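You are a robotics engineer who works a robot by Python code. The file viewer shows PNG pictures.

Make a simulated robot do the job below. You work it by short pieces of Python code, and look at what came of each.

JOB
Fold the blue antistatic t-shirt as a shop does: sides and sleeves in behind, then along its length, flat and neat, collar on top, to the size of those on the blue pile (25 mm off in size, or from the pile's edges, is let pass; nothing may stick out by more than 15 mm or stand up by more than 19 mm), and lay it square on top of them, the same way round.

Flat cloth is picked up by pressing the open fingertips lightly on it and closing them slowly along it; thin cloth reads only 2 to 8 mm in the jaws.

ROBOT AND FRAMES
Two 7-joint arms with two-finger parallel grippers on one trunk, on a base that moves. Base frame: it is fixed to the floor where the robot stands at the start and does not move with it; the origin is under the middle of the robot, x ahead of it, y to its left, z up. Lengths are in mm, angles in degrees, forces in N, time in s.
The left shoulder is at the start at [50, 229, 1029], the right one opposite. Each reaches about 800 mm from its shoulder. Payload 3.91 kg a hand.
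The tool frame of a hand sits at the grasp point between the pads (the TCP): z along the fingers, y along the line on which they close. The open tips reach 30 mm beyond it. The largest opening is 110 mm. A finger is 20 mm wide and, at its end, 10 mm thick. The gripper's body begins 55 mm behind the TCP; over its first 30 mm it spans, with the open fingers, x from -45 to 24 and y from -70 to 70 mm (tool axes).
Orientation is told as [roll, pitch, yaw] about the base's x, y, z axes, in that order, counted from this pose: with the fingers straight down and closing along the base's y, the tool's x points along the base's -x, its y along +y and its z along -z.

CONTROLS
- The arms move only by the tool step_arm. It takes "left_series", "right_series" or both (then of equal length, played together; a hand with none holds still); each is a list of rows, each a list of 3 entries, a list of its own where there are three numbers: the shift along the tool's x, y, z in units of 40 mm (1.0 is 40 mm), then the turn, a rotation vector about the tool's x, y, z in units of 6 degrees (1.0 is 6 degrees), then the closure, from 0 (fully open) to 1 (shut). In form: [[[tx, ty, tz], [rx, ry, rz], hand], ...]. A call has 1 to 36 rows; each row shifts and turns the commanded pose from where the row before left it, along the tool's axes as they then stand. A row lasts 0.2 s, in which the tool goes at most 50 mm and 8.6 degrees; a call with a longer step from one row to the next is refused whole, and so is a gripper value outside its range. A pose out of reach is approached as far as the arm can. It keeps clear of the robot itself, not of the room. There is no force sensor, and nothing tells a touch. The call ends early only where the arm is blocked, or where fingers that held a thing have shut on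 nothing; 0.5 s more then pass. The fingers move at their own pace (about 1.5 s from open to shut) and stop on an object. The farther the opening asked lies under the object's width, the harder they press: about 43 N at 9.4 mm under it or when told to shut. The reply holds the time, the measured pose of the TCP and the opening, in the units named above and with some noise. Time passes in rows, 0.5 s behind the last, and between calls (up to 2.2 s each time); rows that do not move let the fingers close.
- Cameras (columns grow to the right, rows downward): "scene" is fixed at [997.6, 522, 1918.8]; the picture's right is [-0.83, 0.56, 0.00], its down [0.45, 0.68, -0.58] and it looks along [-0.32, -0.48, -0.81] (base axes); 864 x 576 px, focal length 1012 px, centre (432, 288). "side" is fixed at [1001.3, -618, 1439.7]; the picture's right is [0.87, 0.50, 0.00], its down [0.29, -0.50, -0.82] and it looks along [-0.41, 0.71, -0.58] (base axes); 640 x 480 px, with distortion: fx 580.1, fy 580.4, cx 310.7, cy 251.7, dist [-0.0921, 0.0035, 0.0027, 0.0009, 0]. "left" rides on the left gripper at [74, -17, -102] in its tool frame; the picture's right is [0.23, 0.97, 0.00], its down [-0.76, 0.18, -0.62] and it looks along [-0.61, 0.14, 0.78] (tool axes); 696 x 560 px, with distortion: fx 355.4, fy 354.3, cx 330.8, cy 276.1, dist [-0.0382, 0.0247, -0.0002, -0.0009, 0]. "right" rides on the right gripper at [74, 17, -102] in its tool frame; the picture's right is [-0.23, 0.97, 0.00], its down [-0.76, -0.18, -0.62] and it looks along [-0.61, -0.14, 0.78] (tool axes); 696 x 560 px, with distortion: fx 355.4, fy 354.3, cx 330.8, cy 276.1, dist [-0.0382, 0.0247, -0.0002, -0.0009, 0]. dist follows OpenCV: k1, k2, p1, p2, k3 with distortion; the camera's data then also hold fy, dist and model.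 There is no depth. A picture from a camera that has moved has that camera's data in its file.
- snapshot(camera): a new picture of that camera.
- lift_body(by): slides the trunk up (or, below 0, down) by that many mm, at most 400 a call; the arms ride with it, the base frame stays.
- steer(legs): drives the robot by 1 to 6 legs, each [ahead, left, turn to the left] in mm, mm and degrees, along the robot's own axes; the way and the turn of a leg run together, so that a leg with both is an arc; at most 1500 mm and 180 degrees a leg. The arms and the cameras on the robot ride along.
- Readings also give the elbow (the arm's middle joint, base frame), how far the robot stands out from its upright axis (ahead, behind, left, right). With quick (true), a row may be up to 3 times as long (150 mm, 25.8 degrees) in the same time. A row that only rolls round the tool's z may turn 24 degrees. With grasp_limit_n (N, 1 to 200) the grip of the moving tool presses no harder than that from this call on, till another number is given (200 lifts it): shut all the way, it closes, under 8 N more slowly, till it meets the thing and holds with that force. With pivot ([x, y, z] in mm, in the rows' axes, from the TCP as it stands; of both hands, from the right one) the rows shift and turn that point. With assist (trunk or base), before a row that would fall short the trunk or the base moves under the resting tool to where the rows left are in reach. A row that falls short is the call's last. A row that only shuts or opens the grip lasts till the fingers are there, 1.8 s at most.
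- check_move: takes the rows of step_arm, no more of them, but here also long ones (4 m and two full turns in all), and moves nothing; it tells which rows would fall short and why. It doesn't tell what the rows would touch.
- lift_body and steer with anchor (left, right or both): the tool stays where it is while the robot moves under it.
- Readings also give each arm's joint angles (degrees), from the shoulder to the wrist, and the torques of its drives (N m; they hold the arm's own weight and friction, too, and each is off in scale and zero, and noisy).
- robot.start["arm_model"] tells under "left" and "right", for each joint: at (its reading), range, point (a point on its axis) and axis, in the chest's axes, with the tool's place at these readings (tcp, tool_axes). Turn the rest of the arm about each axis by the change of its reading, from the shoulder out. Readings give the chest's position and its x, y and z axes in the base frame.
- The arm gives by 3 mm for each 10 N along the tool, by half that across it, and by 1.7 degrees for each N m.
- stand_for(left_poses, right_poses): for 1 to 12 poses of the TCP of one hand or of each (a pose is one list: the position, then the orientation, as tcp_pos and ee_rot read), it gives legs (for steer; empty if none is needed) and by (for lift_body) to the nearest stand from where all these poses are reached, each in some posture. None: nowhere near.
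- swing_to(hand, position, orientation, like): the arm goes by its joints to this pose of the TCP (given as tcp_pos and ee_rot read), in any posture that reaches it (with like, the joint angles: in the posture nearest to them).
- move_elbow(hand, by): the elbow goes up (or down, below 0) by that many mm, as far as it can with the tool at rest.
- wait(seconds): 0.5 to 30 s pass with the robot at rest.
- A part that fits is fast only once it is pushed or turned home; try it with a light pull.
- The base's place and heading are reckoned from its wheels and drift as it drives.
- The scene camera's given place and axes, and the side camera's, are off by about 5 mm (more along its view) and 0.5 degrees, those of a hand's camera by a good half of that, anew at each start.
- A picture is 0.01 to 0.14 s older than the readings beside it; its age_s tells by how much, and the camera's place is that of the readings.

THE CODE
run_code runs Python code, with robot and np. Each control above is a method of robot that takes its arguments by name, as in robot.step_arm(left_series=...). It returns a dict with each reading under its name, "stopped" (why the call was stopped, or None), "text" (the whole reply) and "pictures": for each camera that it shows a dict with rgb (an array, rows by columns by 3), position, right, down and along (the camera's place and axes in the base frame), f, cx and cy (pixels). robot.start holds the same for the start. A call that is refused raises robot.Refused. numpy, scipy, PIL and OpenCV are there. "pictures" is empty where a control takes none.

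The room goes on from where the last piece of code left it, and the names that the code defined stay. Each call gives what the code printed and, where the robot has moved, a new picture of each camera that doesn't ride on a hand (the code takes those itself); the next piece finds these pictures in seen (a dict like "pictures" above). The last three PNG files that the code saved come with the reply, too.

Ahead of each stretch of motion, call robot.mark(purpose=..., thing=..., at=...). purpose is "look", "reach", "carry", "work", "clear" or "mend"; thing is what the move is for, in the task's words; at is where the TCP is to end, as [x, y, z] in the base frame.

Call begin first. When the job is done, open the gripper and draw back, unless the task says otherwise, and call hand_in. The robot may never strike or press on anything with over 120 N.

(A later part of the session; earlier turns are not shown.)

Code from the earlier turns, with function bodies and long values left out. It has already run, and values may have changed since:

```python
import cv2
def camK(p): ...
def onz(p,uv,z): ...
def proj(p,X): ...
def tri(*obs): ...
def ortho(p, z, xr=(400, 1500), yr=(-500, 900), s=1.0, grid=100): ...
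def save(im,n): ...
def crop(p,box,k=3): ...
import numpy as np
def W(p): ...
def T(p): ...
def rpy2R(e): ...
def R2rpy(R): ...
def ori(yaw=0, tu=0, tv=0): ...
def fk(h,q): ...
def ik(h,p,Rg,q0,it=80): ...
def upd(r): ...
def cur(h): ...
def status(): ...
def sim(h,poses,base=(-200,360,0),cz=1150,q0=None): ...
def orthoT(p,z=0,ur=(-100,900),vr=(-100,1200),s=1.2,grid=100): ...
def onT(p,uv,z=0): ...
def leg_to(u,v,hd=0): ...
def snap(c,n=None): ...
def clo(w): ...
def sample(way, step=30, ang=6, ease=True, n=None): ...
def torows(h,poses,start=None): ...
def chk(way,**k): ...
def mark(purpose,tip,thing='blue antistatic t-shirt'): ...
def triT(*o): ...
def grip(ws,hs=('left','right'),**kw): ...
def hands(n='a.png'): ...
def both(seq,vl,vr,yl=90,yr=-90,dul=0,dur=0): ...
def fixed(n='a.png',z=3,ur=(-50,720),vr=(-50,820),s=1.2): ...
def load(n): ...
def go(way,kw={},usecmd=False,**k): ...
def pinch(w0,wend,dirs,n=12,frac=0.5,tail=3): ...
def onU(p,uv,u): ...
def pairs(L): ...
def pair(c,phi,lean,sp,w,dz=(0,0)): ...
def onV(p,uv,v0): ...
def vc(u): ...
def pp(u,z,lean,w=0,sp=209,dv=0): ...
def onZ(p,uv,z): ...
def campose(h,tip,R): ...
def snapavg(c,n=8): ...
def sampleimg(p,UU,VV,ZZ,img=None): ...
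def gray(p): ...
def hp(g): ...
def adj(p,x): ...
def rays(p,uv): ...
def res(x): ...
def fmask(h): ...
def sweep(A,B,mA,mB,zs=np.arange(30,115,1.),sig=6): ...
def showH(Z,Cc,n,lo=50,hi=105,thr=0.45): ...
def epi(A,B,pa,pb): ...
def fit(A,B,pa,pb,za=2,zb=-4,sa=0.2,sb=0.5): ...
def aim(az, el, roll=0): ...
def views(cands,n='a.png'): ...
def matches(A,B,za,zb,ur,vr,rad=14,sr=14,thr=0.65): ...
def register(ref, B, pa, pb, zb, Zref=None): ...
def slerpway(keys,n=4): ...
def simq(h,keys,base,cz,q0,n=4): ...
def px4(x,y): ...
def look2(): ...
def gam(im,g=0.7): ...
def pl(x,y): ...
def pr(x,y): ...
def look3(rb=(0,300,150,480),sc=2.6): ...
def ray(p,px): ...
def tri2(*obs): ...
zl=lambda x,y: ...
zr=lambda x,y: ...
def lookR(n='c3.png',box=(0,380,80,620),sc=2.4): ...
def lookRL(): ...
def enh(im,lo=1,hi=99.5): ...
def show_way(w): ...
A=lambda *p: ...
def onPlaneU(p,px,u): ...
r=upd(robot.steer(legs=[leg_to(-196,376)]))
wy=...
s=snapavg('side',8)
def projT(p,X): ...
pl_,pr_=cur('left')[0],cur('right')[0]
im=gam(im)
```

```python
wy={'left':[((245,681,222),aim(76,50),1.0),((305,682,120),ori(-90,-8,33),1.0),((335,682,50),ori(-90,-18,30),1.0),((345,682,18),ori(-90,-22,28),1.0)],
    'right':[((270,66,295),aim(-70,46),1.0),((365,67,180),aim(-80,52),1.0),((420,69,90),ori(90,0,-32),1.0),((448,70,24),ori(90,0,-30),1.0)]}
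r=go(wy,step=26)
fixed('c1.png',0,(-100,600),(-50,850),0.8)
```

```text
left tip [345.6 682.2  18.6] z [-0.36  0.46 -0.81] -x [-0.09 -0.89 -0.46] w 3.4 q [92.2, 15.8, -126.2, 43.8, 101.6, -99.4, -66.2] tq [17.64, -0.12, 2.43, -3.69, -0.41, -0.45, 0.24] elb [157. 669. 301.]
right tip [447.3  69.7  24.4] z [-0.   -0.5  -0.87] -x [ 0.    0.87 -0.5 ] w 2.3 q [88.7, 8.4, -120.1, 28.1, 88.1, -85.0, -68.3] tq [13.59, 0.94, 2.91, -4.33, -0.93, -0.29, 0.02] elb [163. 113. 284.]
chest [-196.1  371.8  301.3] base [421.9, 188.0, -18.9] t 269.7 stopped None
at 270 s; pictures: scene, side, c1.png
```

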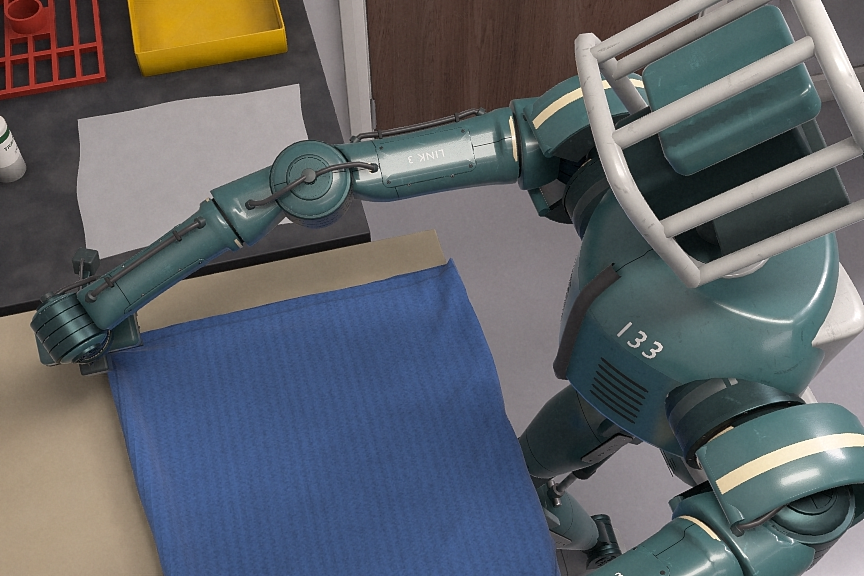

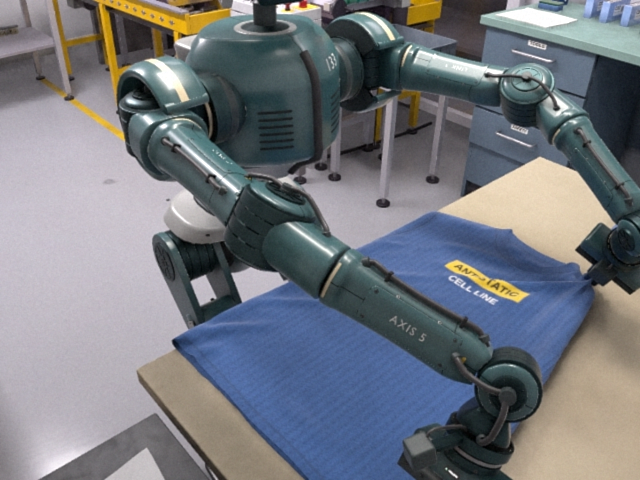

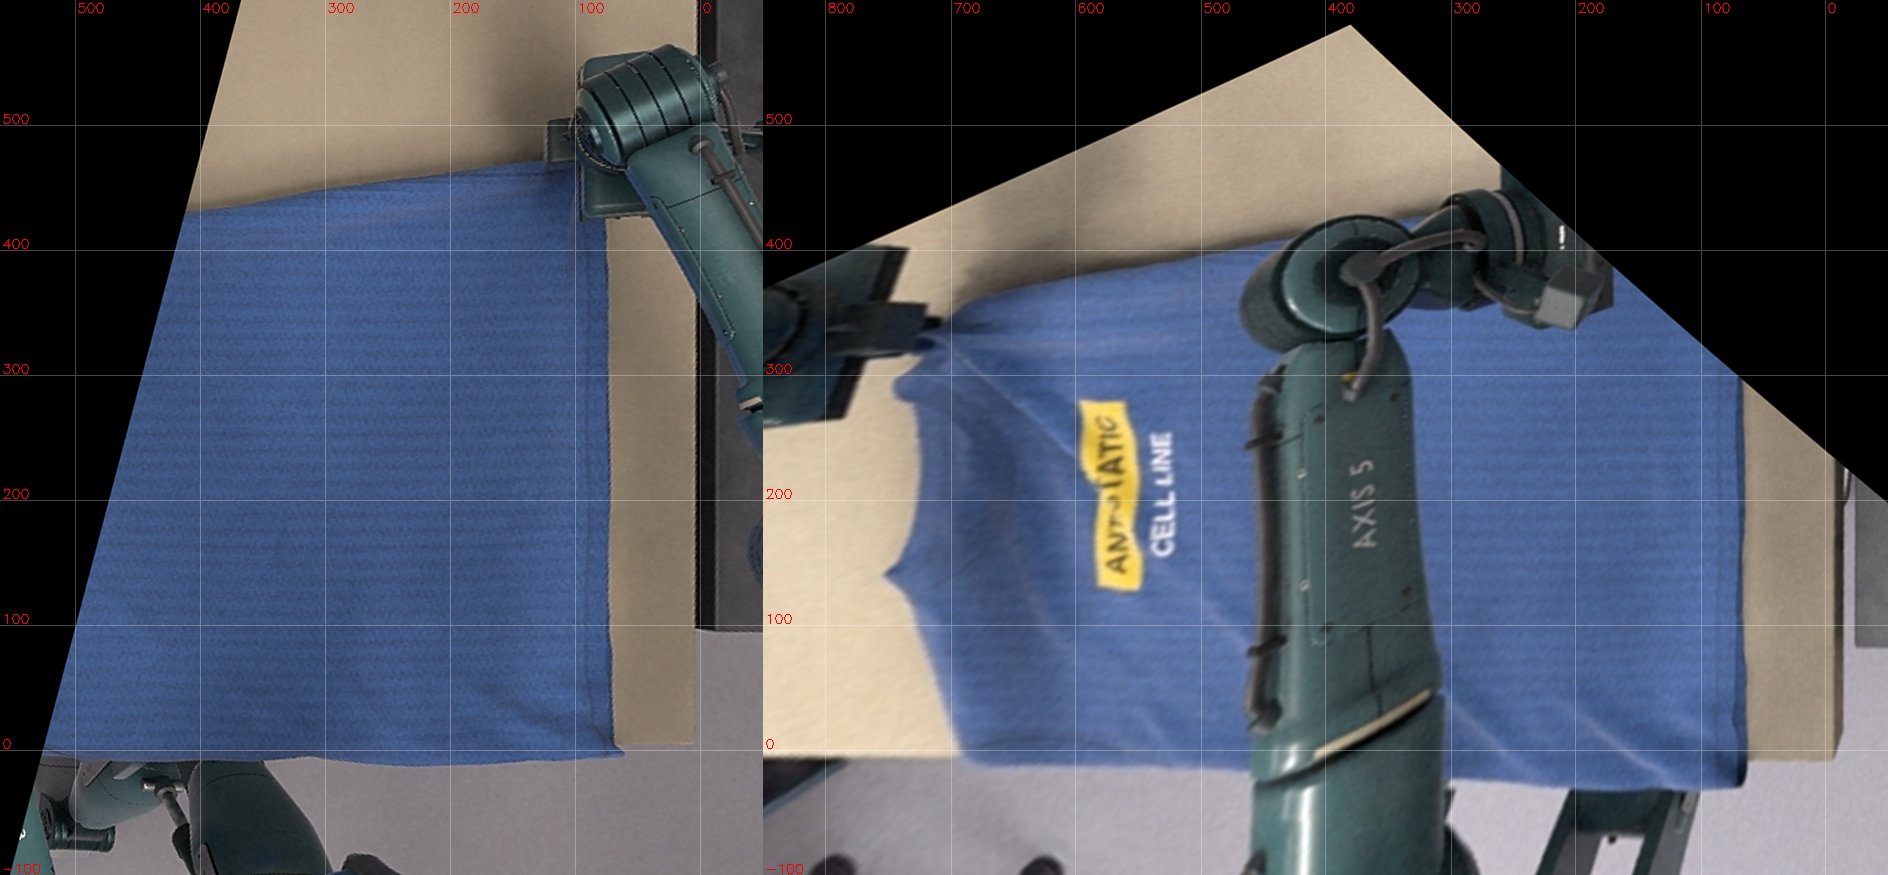

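```python
s=snapavg('side',10); c=snapavg('scene',6)
def dots(p,box,sc,pts):
    im=gam(cv2.resize(p['rgb'][box[0]:box[1],box[2]:box[3]],None,fx=sc,fy=sc,interpolation=cv2.INTER_CUBIC))
    for X in pts:
        x,y=projT(p,X); cv2.circle(im,(int((x-box[2]+.5)*sc),int((y-box[0]+.5)*sc)),3,(255,0,0),-1)
    return im
save(dots(s,(190,400,400,640),5,[cur('left')[0]]),'c1.png')
a,b=hands('c2.png')
save(gam(orthoT(b,0,(330,560),(-40,140),s=0.25,grid=20)),'c3.png')
```

```text
at 270 s; pictures: c1.png, c2.png, c3.png
```

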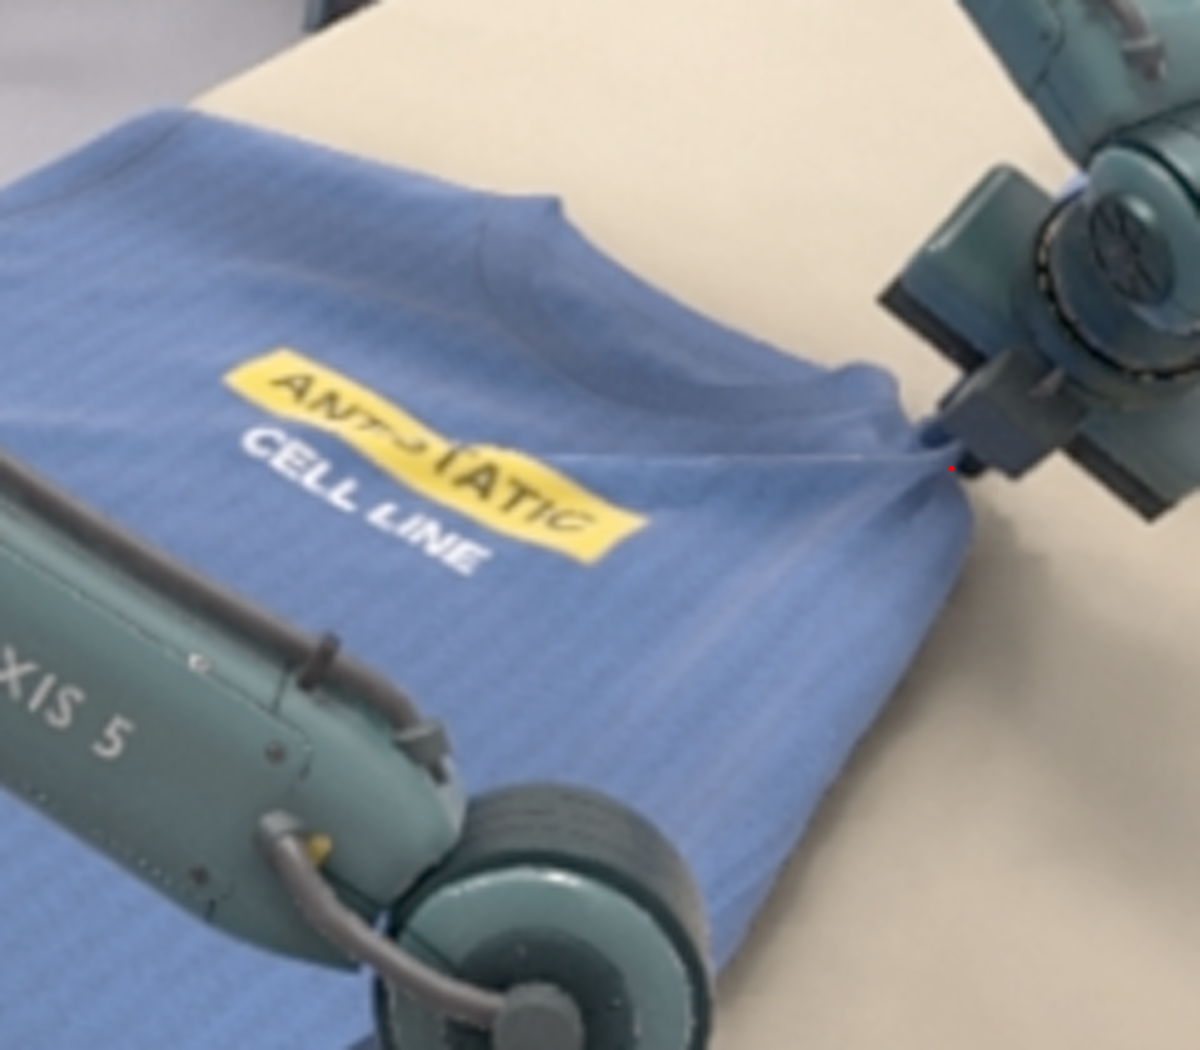

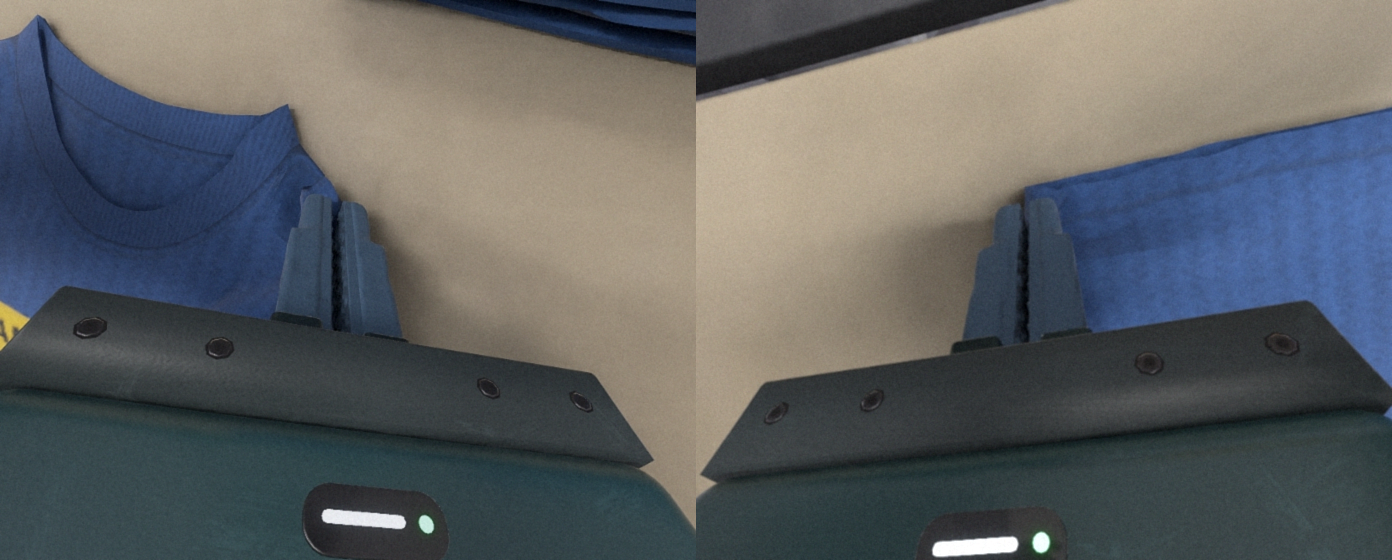

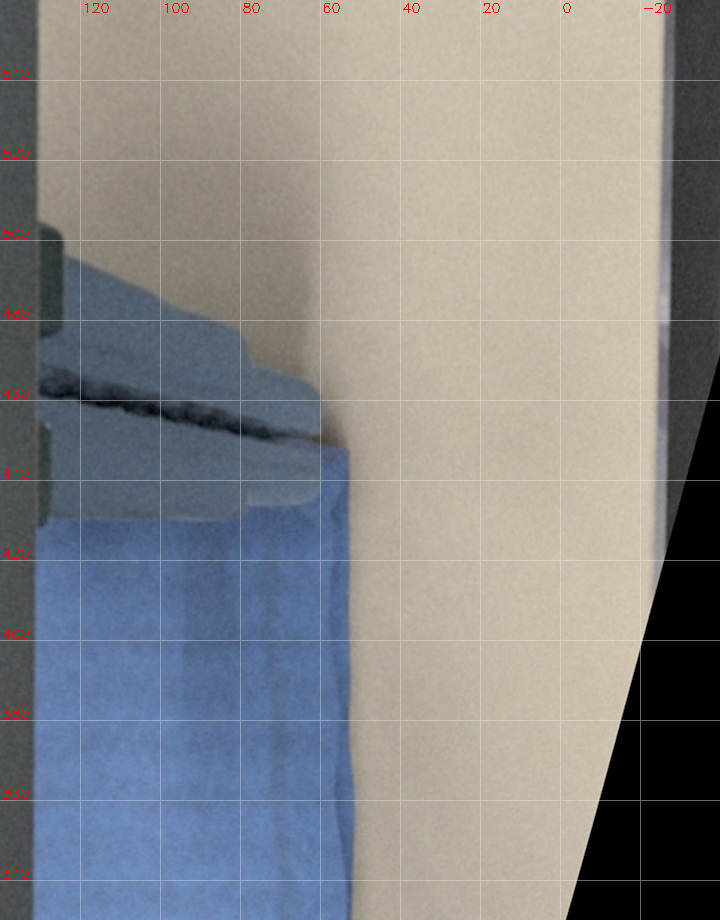

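```python
mark('mend',(342,69,0))
r=go({'right':[((454,70,12),ori(90,-5,-28),1.0)]},usecmd=True,step=10)
r=go({'right':[((458,70,14),ori(90,-5,-28),clo(22)),((450,69,42),ori(90,0,-20),clo(40)),((375,69,45),ori(90,0,-5),clo(50)),((342,69,22),ori(90),clo(50))]},usecmd=True,step=20)
b=snapavg('right',8); a=snapavg('left',8)
save(gam(orthoT(b,2,(240,500),(-40,140),s=0.25,grid=20)),'c3.png')
save(gam(orthoT(a,4,(100,420),(600,800),s=0.3,grid=20)),'c2.png')
```

```text
NOTE None ['right hand out of reach, approached as far as the arm can: row 3 (row 3: the arm is stretched; short by 5.0 mm and 1.0 degrees)']
left tip [345.6 682.4  18.6] z [-0.36  0.46 -0.81] -x [-0.09 -0.89 -0.46] w 3.4 q [92.2, 15.8, -126.2, 43.8, 101.5, -99.3, -66.2] tq [17.3, -0.65, 2.68, -4.28, -0.38, -0.49, 0.21] elb [157. 669. 301.]
right tip [448.4  70.1  18.9] z [-0.04 -0.48 -0.87] -x [-0.01  0.87 -0.48] w 2.3 q [83.5, 0.7, -117.4, 9.1, 87.8, -86.6, -79.0] tq [12.94, 0.82, 0.67, -3.04, -0.82, -0.14, 0.06] elb [161. 156. 258.]
chest [-196.1  371.9  301.6] base [421.9, 188.0, -18.9] t 271.0 stopped None
left tip [345.6 682.4  18.5] z [-0.36  0.46 -0.81] -x [-0.09 -0.88 -0.46] w 3.4 q [92.9, 15.5, -128.1, 43.9, 103.3, -98.7, -66.3] tq [17.85, -0.29, 2.41, -3.92, -0.35, -0.49, 0.25] elb [157. 668. 303.]
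right tip [335.5  67.8  24.4] z [ 0.04 -0.01 -1.  ] -x [-0.01  1.   -0.01] w 50.1 q [99.7, 47.1, -115.3, 83.7, 96.8, -71.1, -56.0] tq [9.59, -0.67, 8.85, -1.51, 0.03, -0.05, -0.02] elb [ 76. -72. 330.]
chest [-196.2  371.6  300.4] base [421.9, 188.0, -18.9] t 273.5 stopped None
at 274 s; pictures: scene, side, c3.png, c2.png
```

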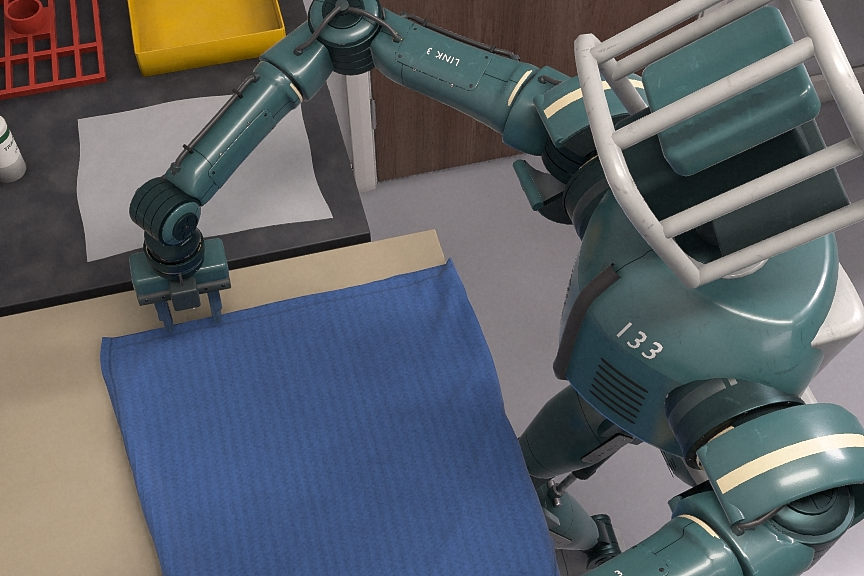

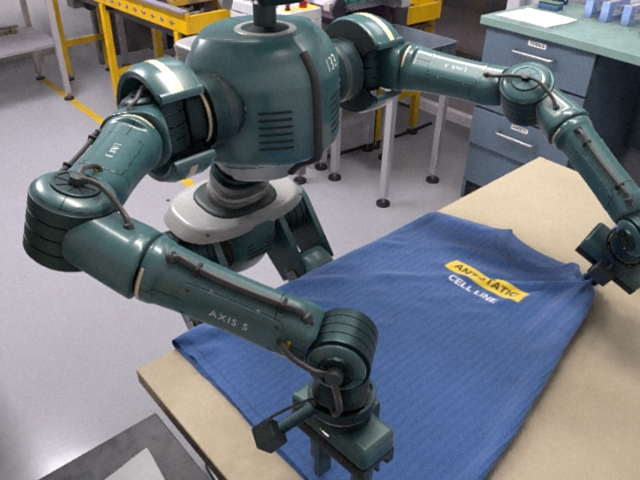

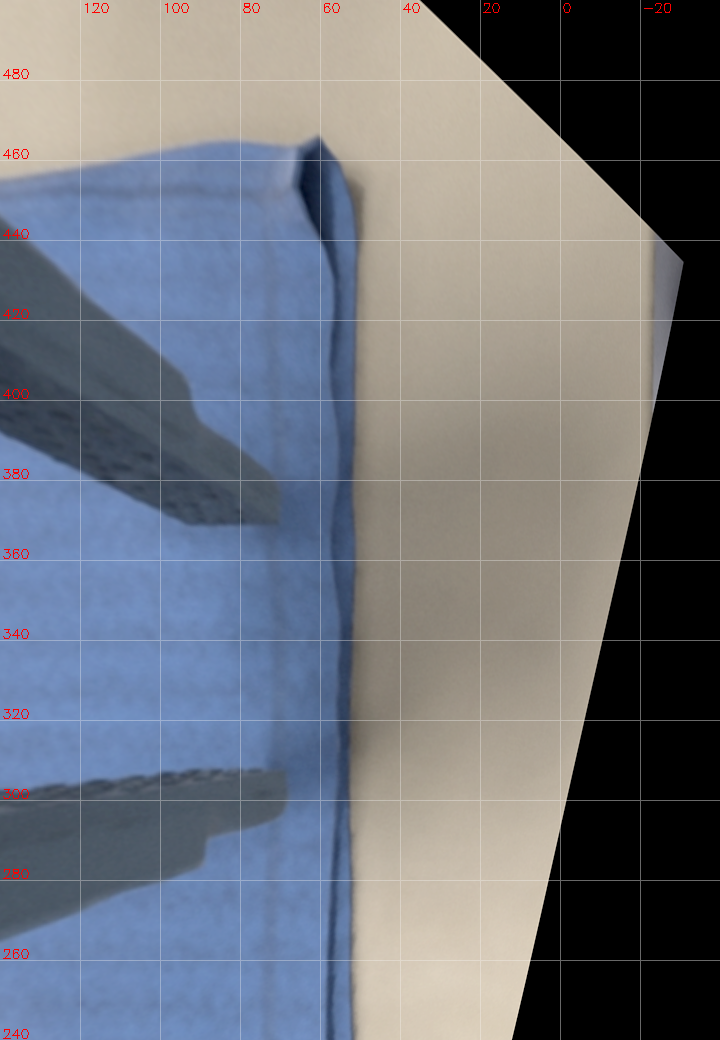

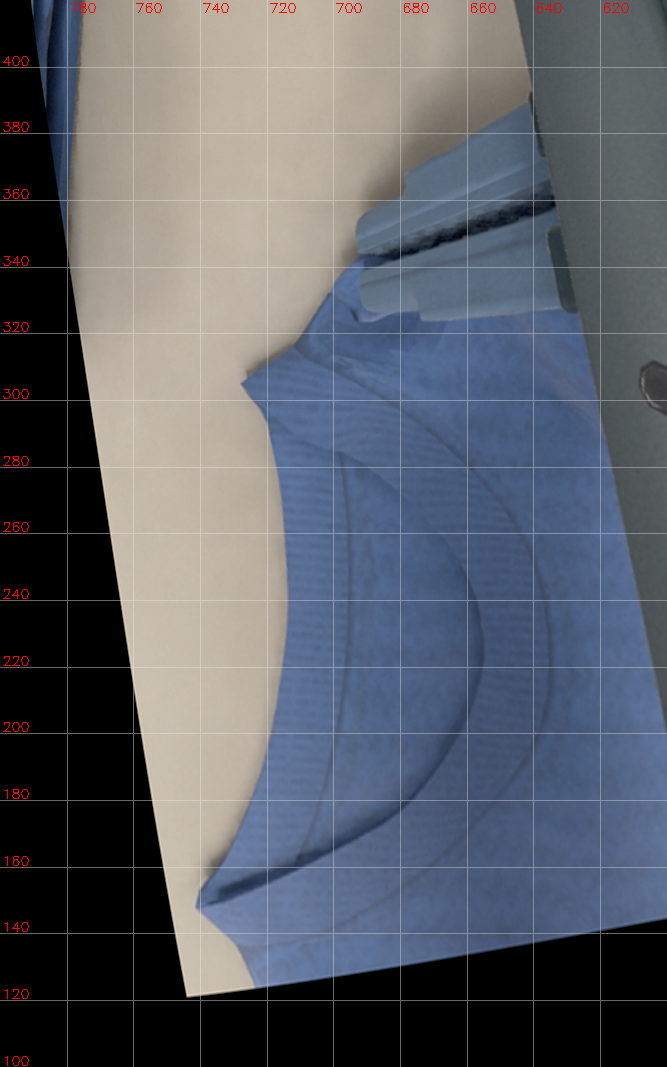

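```python
r=go({'right':[((345,70,16),ori(90),clo(50)),((345,70,7),ori(90),clo(50))]},step=10)
def press(h,tip,R,w,zs,thr=1.6):
    for z in zs:
        r=go({h:[((tip[0],tip[1],z),R,clo(w))]},usecmd=True)
        if cur(h)[0][2]-z>thr: return z
    return z
z=press('right',(345,70),ori(90),50,(3,0,-3)); print('cmd z',z)
```

```text
left tip [345.6 682.3  18.7] z [-0.36  0.46 -0.81] -x [-0.09 -0.88 -0.46] w 3.4 q [92.9, 15.5, -128.1, 43.9, 103.3, -98.7, -66.3] tq [17.48, -0.57, 2.69, -4.3, -0.34, -0.47, 0.23] elb [157. 668. 303.]
right tip [345.1  70.3   6.6] z [ 0.  0. -1.] -x [-0.01  1.   -0.  ] w 50.1 q [96.3, 43.7, -114.3, 77.0, 99.4, -71.7, -59.6] tq [10.27, 0.42, 8.14, -0.86, -0.1, 0.03, 0.06] elb [ 89. -59. 318.]
chest [-196.3  371.5  300.4] base [421.9, 188.0, -18.9] t 274.7 stopped None
left tip [345.4 682.4  18.7] z [-0.36  0.46 -0.81] -x [-0.09 -0.89 -0.46] w 3.4 q [92.9, 15.5, -128.1, 43.9, 103.3, -98.7, -66.3] tq [17.45, -0.44, 2.64, -4.14, -0.35, -0.48, 0.25] elb [157. 667. 303.]
right tip [345.4  70.    4.6] z [ 0.  0. -1.] -x [-0.01  1.   -0.  ] w 50.1 q [96.0, 43.7, -114.3, 76.8, 99.2, -71.5, -59.7] tq [8.73, 0.47, 7.21, -1.9, -0.17, 0.01, -0.06] elb [ 90. -59. 317.]
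chest [-196.4  371.7  300.4] base [421.9, 188.0, -18.9] t 275.4 stopped None
cmd z 3
at 275 s; pictures: scene, side
```

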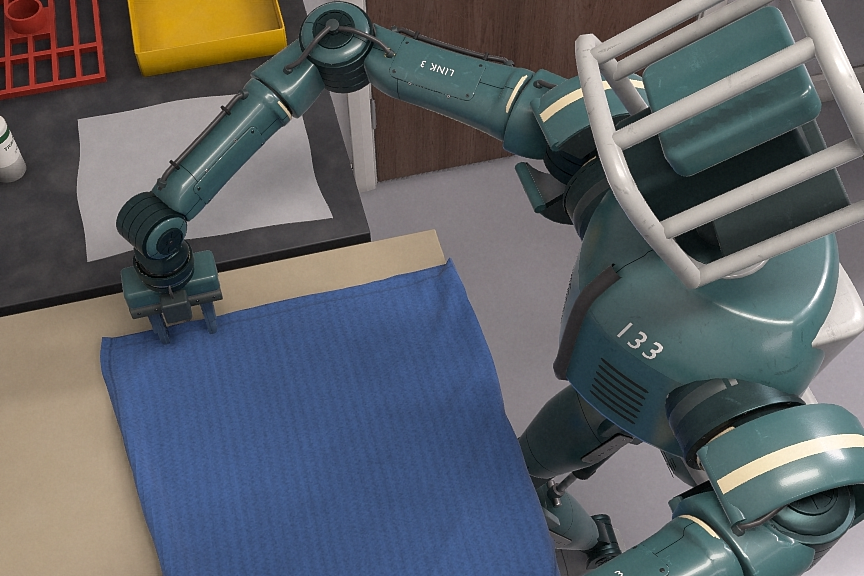

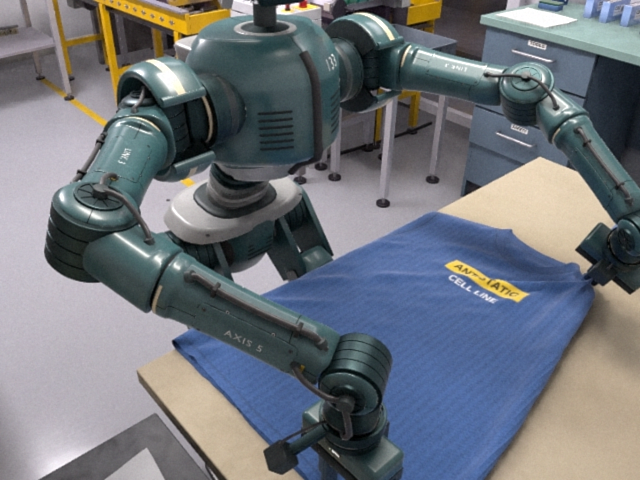

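```python
r=go({'right':[((345,70,0),ori(90),clo(50))]},usecmd=True)
r=grip([44,38,32,26,20,14,8,0],hs=('right',))
b=snapavg('right',6)
save(gam(cv2.resize(b['rgb'][60:340,130:560],None,fx=2.6,fy=2.6,interpolation=cv2.INTER_CUBIC)),'c3.png')
```

```text
left tip [345.1 682.5  18.9] z [-0.36  0.46 -0.81] -x [-0.09 -0.89 -0.46] w 3.4 q [92.9, 15.5, -128.1, 43.9, 103.3, -98.7, -66.3] tq [17.32, -0.35, 2.69, -4.21, -0.34, -0.48, 0.21] elb [157. 667. 303.]
right tip [345.5  70.1   4.3] z [ 0.  0. -1.] -x [-0.01  1.   -0.  ] w 50.1 q [95.8, 43.6, -114.2, 76.6, 99.2, -71.4, -59.8] tq [7.14, 0.25, 5.77, -1.58, -0.33, 0.43, -0.05] elb [ 90. -59. 316.]
chest [-197.   371.8  300.6] base [421.9, 188.0, -18.9] t 276.0 stopped None
left tip [345.2 682.5  18.9] z [-0.36  0.46 -0.81] -x [-0.09 -0.89 -0.46] w 3.4 q [92.9, 15.5, -128.1, 43.9, 103.3, -98.7, -66.3] tq [17.67, -0.34, 2.45, -3.93, -0.31, -0.52, 0.22] elb [157. 667. 303.]
right tip [346.   69.9   4.3] z [ 0.01 -0.   -1.  ] -x [-0.  1. -0.] w 9.0 q [95.8, 43.7, -114.1, 76.9, 98.7, -71.4, -59.3] tq [7.47, 0.37, 5.05, -0.67, 0.0, -0.06, -0.03] elb [ 90. -59. 316.]
chest [-196.9  371.8  300.5] base [421.9, 188.0, -18.9] t 288.6 stopped None
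at 289 s; pictures: scene, side, c3.png
```

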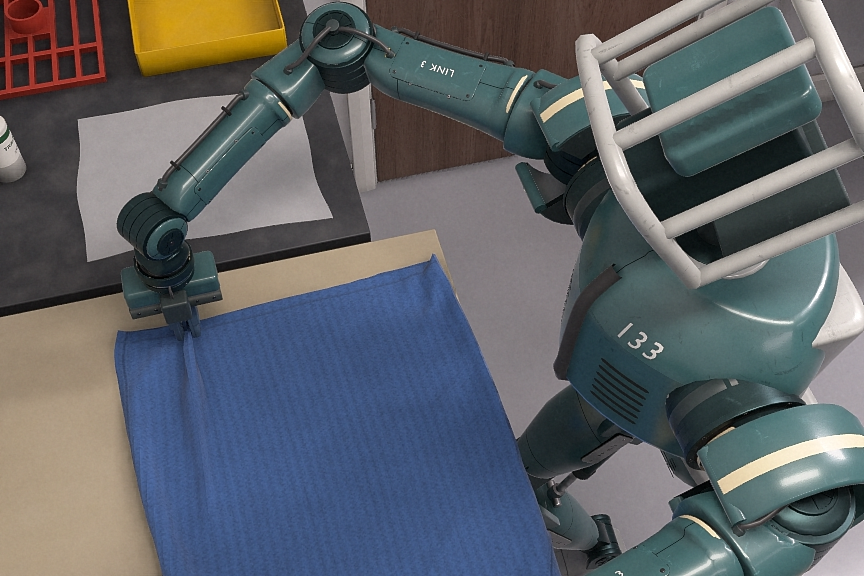

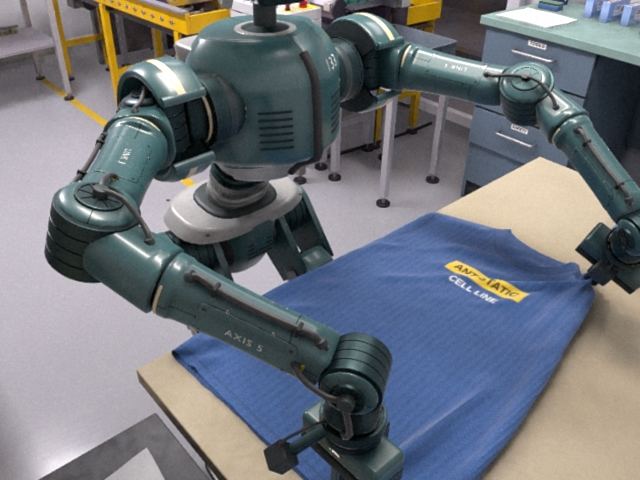

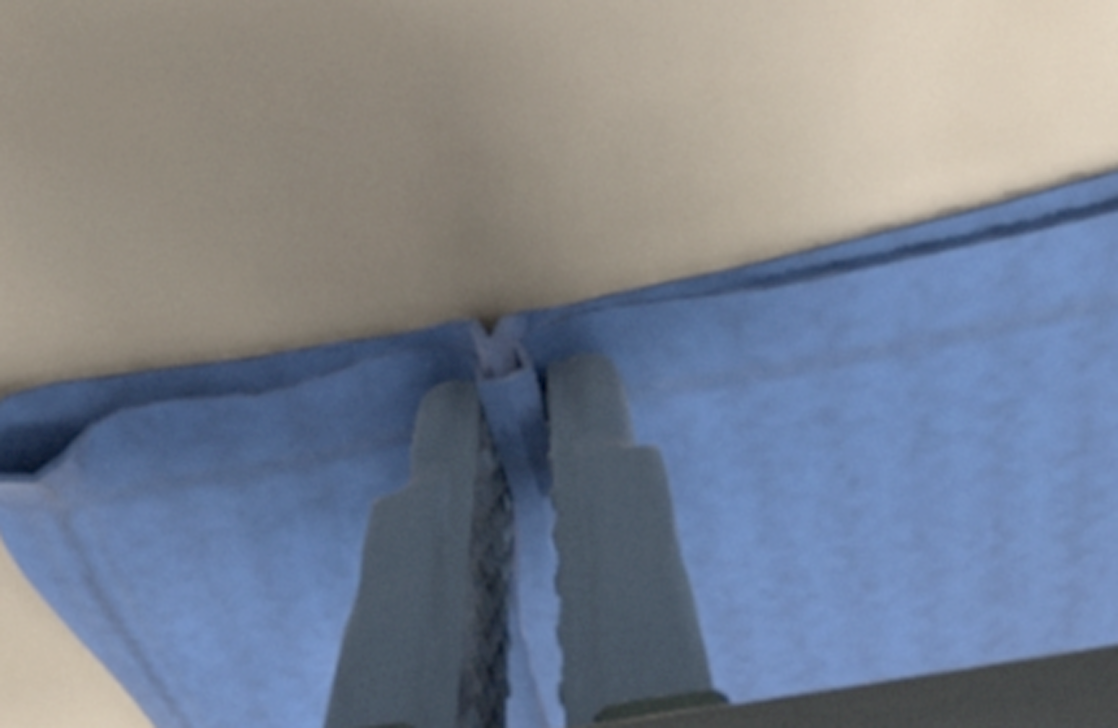

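```python
r=grip([0],hs=('right',))
b=snapavg('right',6)
save(gam(cv2.resize(b['rgb'][60:340,130:560],None,fx=2.6,fy=2.6,interpolation=cv2.INTER_CUBIC)),'c3.png')
```

```text
left tip [345.2 682.5  18.9] z [-0.36  0.46 -0.81] -x [-0.09 -0.89 -0.46] w 3.4 q [92.9, 15.5, -128.1, 43.9, 103.3, -98.7, -66.3] tq [17.53, -0.54, 2.41, -4.01, -0.33, -0.5, 0.23] elb [157. 667. 303.]
right tip [346.   69.9   4.3] z [ 0.01 -0.   -1.  ] -x [-0.  1. -0.] w 9.0 q [95.8, 43.7, -114.1, 76.9, 98.7, -71.4, -59.3] tq [7.38, 0.48, 5.28, -0.65, 0.01, -0.08, -0.09] elb [ 90. -59. 316.]
chest [-196.9  371.8  300.5] base [421.9, 188.0, -18.9] t 288.9 stopped None
at 289 s; pictures: scene, side, c3.png
```

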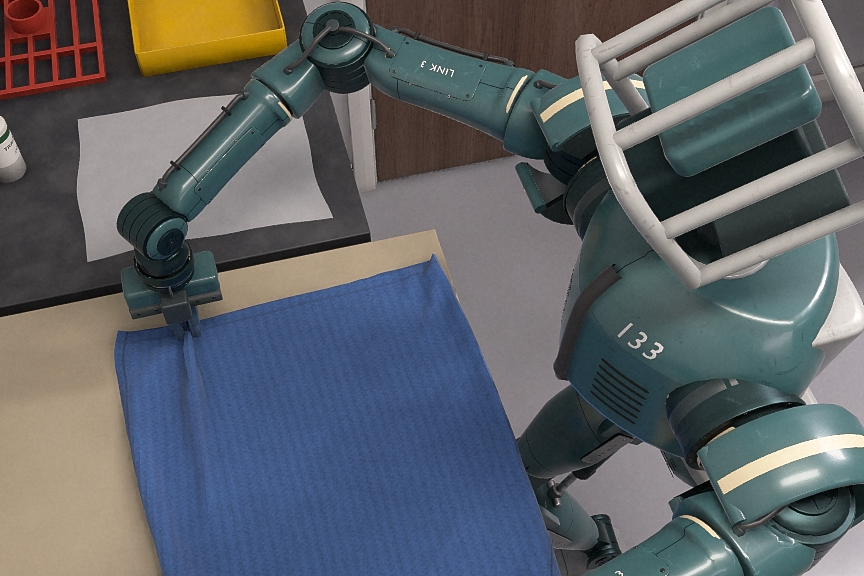

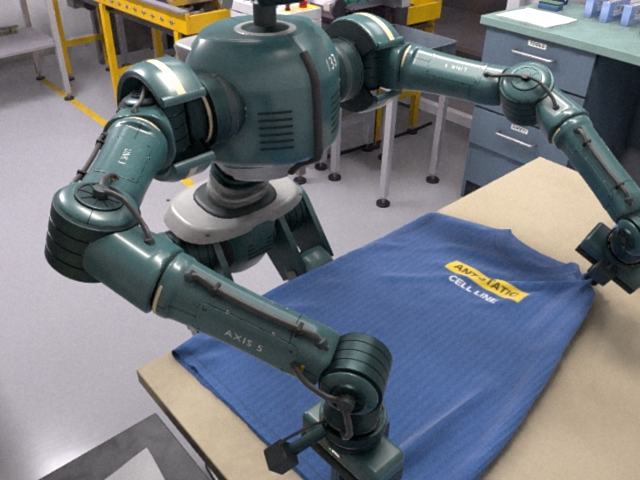

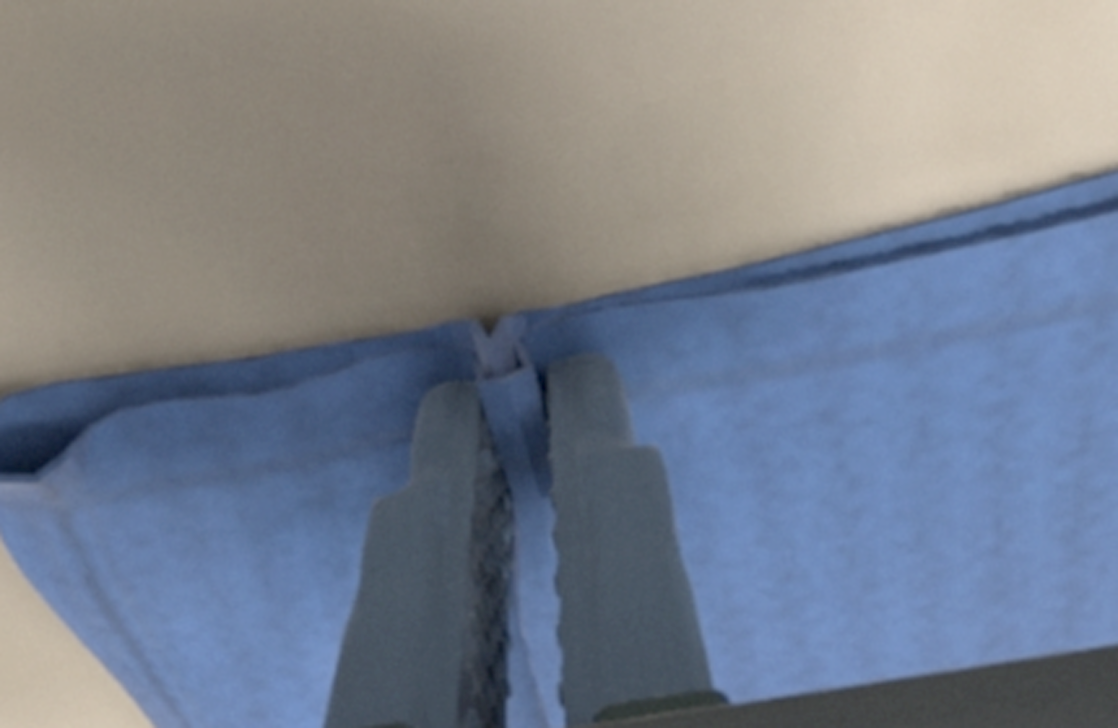

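```python
mark('work',(110,684,250))
wy={'left':[((335,682,32),ori(-90,-14,28),1.0),((240,683,122),ori(-90,0,30),1.0),((112,684,250),ori(-90,10,28),1.0)],
    'right':[((332,70,28),ori(90,0,0),1.0),((238,69,125),ori(90,3,-3),1.0),((110,68,254),ori(90,10,-6),1.0)]}
chk(wy)
```

```text
14 rows: every row is in reach
at 289 s; pictures: scene, side
```

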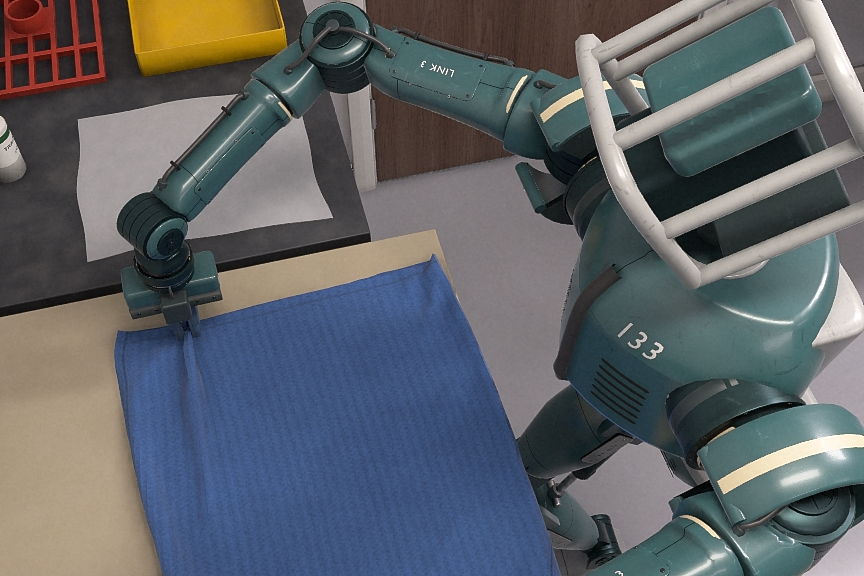

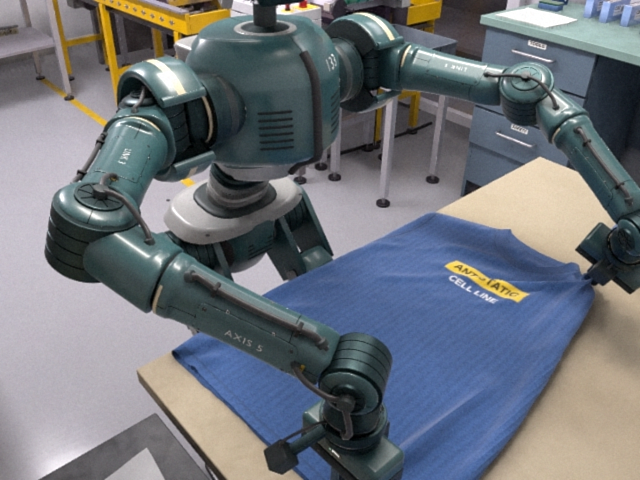

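```python
r=go(wy,usecmd=True,step=26)
s=snapavg('side',8)
pl_,pr_=cur('left')[0],cur('right')[0]
save(dots(s,(80,400,120,580),3,[pl_*(1-t)+pr_*t for t in np.linspace(0,1,7)]),'c1.png')
```

```text
left tip [112.  684.5 249.8] z [ 0.16  0.46 -0.87] -x [ 0.04 -0.89 -0.46] w 3.1 q [146.0, 59.6, -116.2, 136.5, 105.7, -110.6, -23.1] tq [7.4, -5.8, 4.02, -4.58, -0.44, -0.51, 0.25] elb [-42. 859. 440.]
right tip [110.2  67.9 254.2] z [ 0.17 -0.11 -0.98] -x [ 0.01  0.99 -0.11] w 3.6 q [135.5, 74.7, -98.9, 132.7, 111.3, -107.7, -31.6] tq [4.43, -3.1, 6.93, -3.28, -0.38, -0.19, 0.03] elb [ -74. -151.  371.]
chest [-196.4  371.5  301.5] base [421.9, 188.0, -18.9] t 292.5 stopped None
at 295 s; pictures: scene, side, c1.png
```

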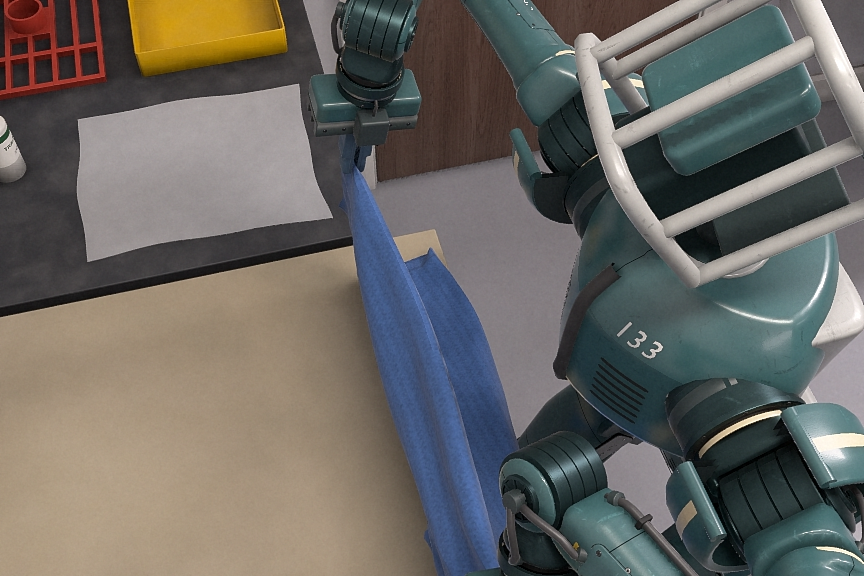

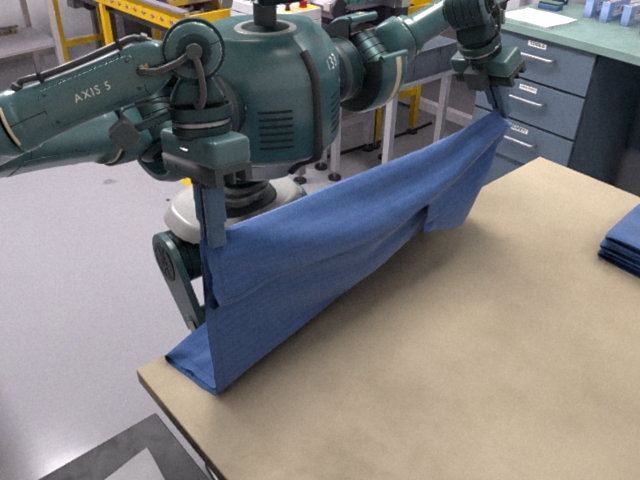

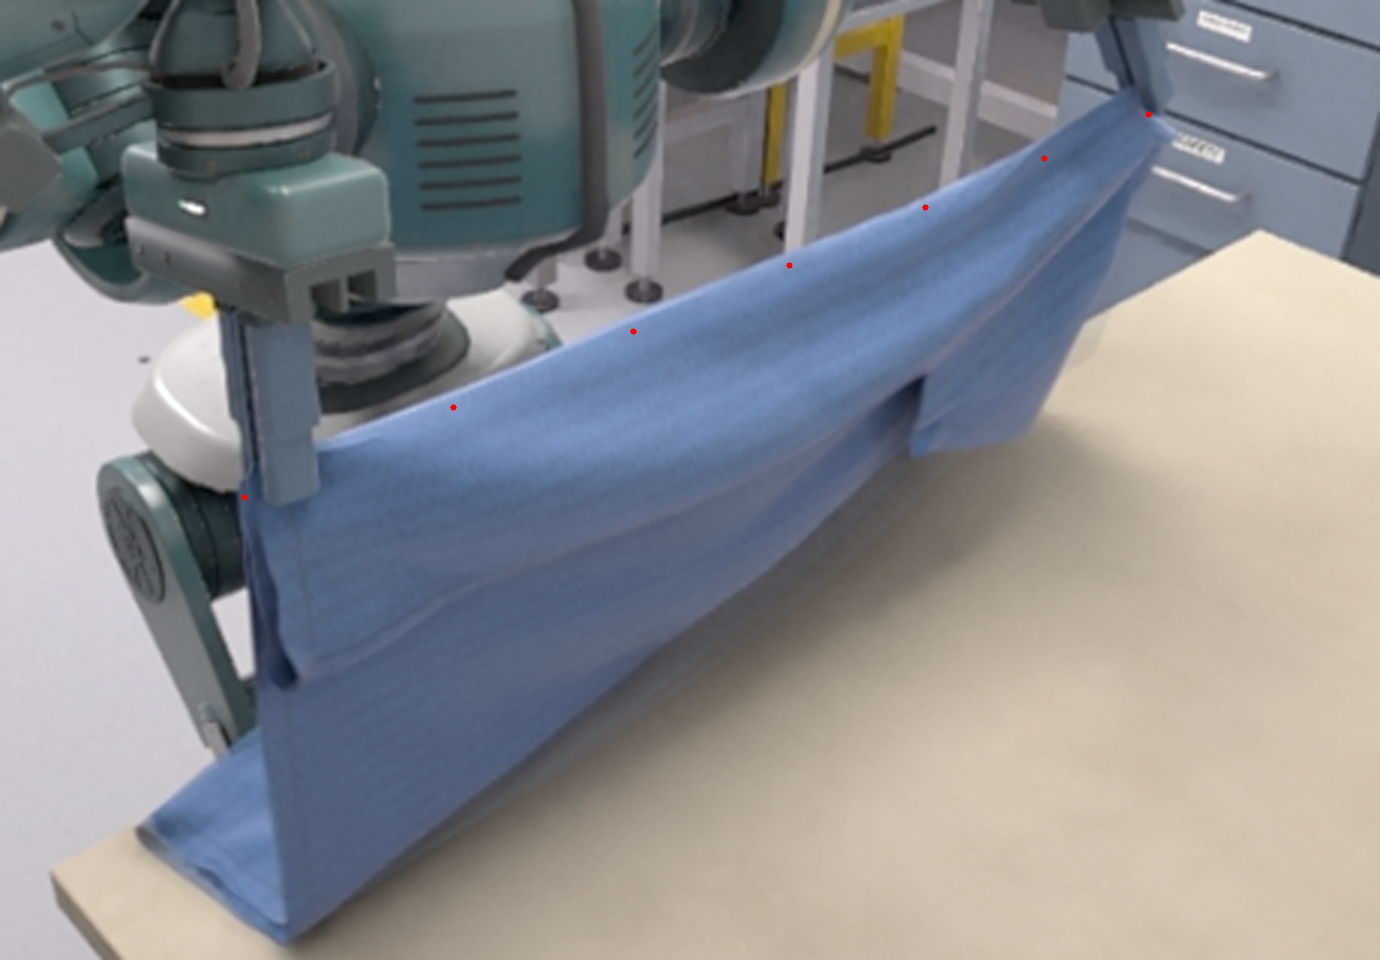

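```python
z3=lambda x,y:(120+x/3,80+y/3)
for n,px in dict(hemflap=(300,680),midflap=(600,530),armpit=(922,375),cuff1=(912,455),cuff2=(1030,435)).items(): print(n,[onPlaneU(s,z3(*px),u).tolist() for u in (115,135,155)])
c=seen['scene']
print('cuff1 tri',tri2((s,z3(912,455)),(c,(426,533))))
a,b=hands('c2.png')
save(gam(cv2.resize(s['rgb'][100:260,390:530],None,fx=7,fy=7,interpolation=cv2.INTER_CUBIC)),'c1.png')
```

```text
hemflap [[115.0, 81.0, 156.0], [135.0, 69.0, 175.0], [155.0, 58.0, 194.0]]
midflap [[115.0, 252.0, 153.0], [135.0, 234.0, 173.0], [155.0, 216.0, 192.0]]
armpit [[115.0, 491.0, 146.0], [135.0, 464.0, 166.0], [155.0, 436.0, 186.0]]
cuff1 [[115.0, 492.0, 93.0], [135.0, 464.0, 114.0], [155.0, 437.0, 136.0]]
cuff2 [[115.0, 612.0, 56.0], [135.0, 580.0, 79.0], [155.0, 548.0, 102.0]]
cuff1 tri (array([134.4, 476.8, 105.1]), [7.2, 7.2])
at 295 s; pictures: c2.png, c1.png
```

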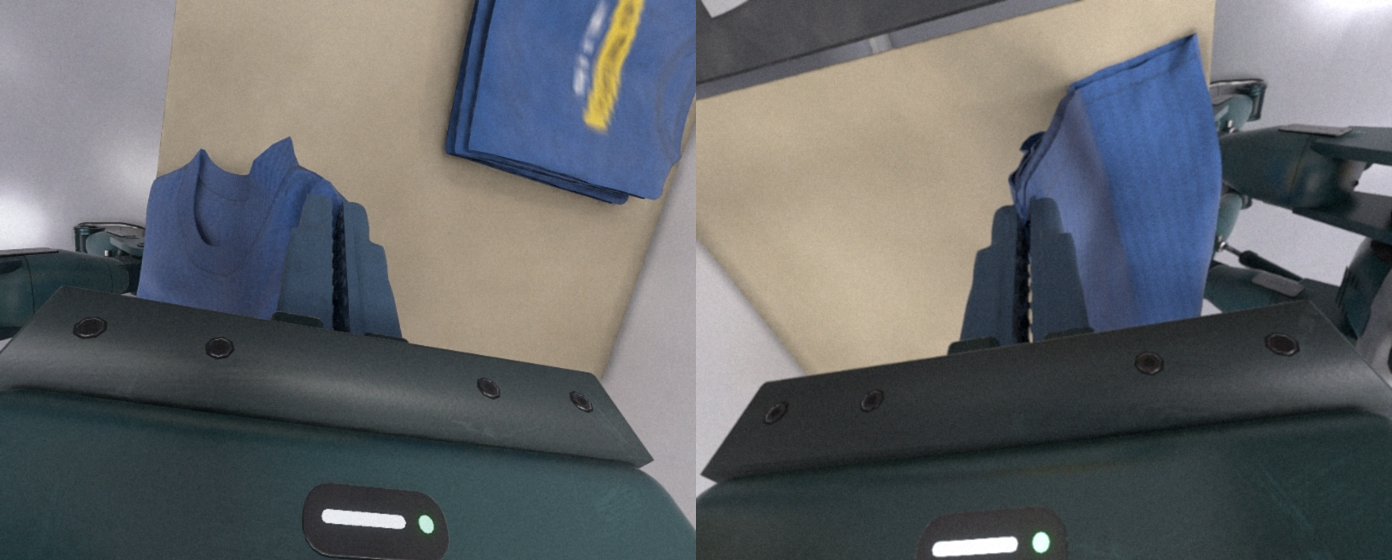

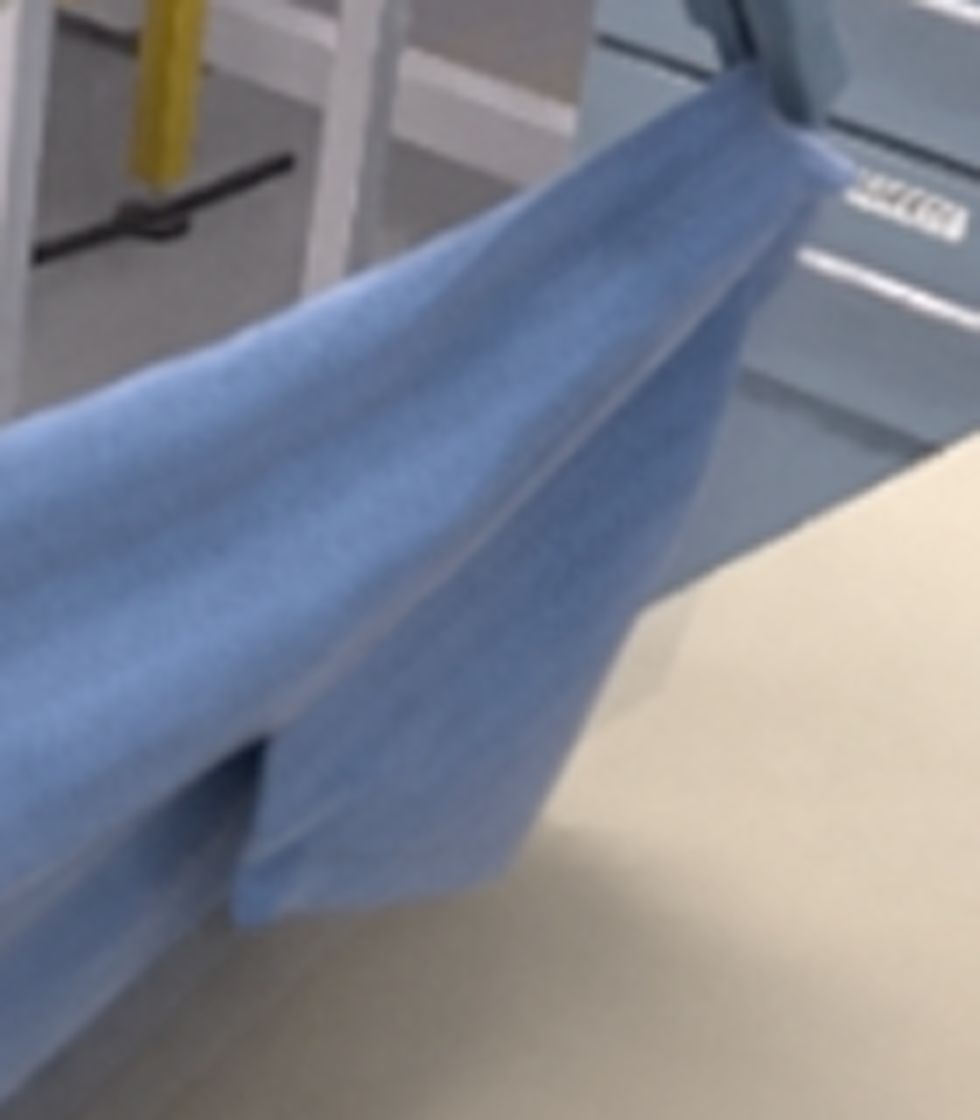

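```python
s=snapavg('side',24)
save(enh(cv2.resize(s['rgb'][95:250,400:525],None,fx=7,fy=7,interpolation=cv2.INTER_LANCZOS4)),'c1.png')
ims=[globals()[k]['rgb'] for k in ('sdn','s1','s2','s3')]
save(np.vstack([np.hstack(ims[:2]),np.hstack(ims[2:])]),'c2.png')
```

```text
at 295 s; pictures: c1.png, c2.png
```

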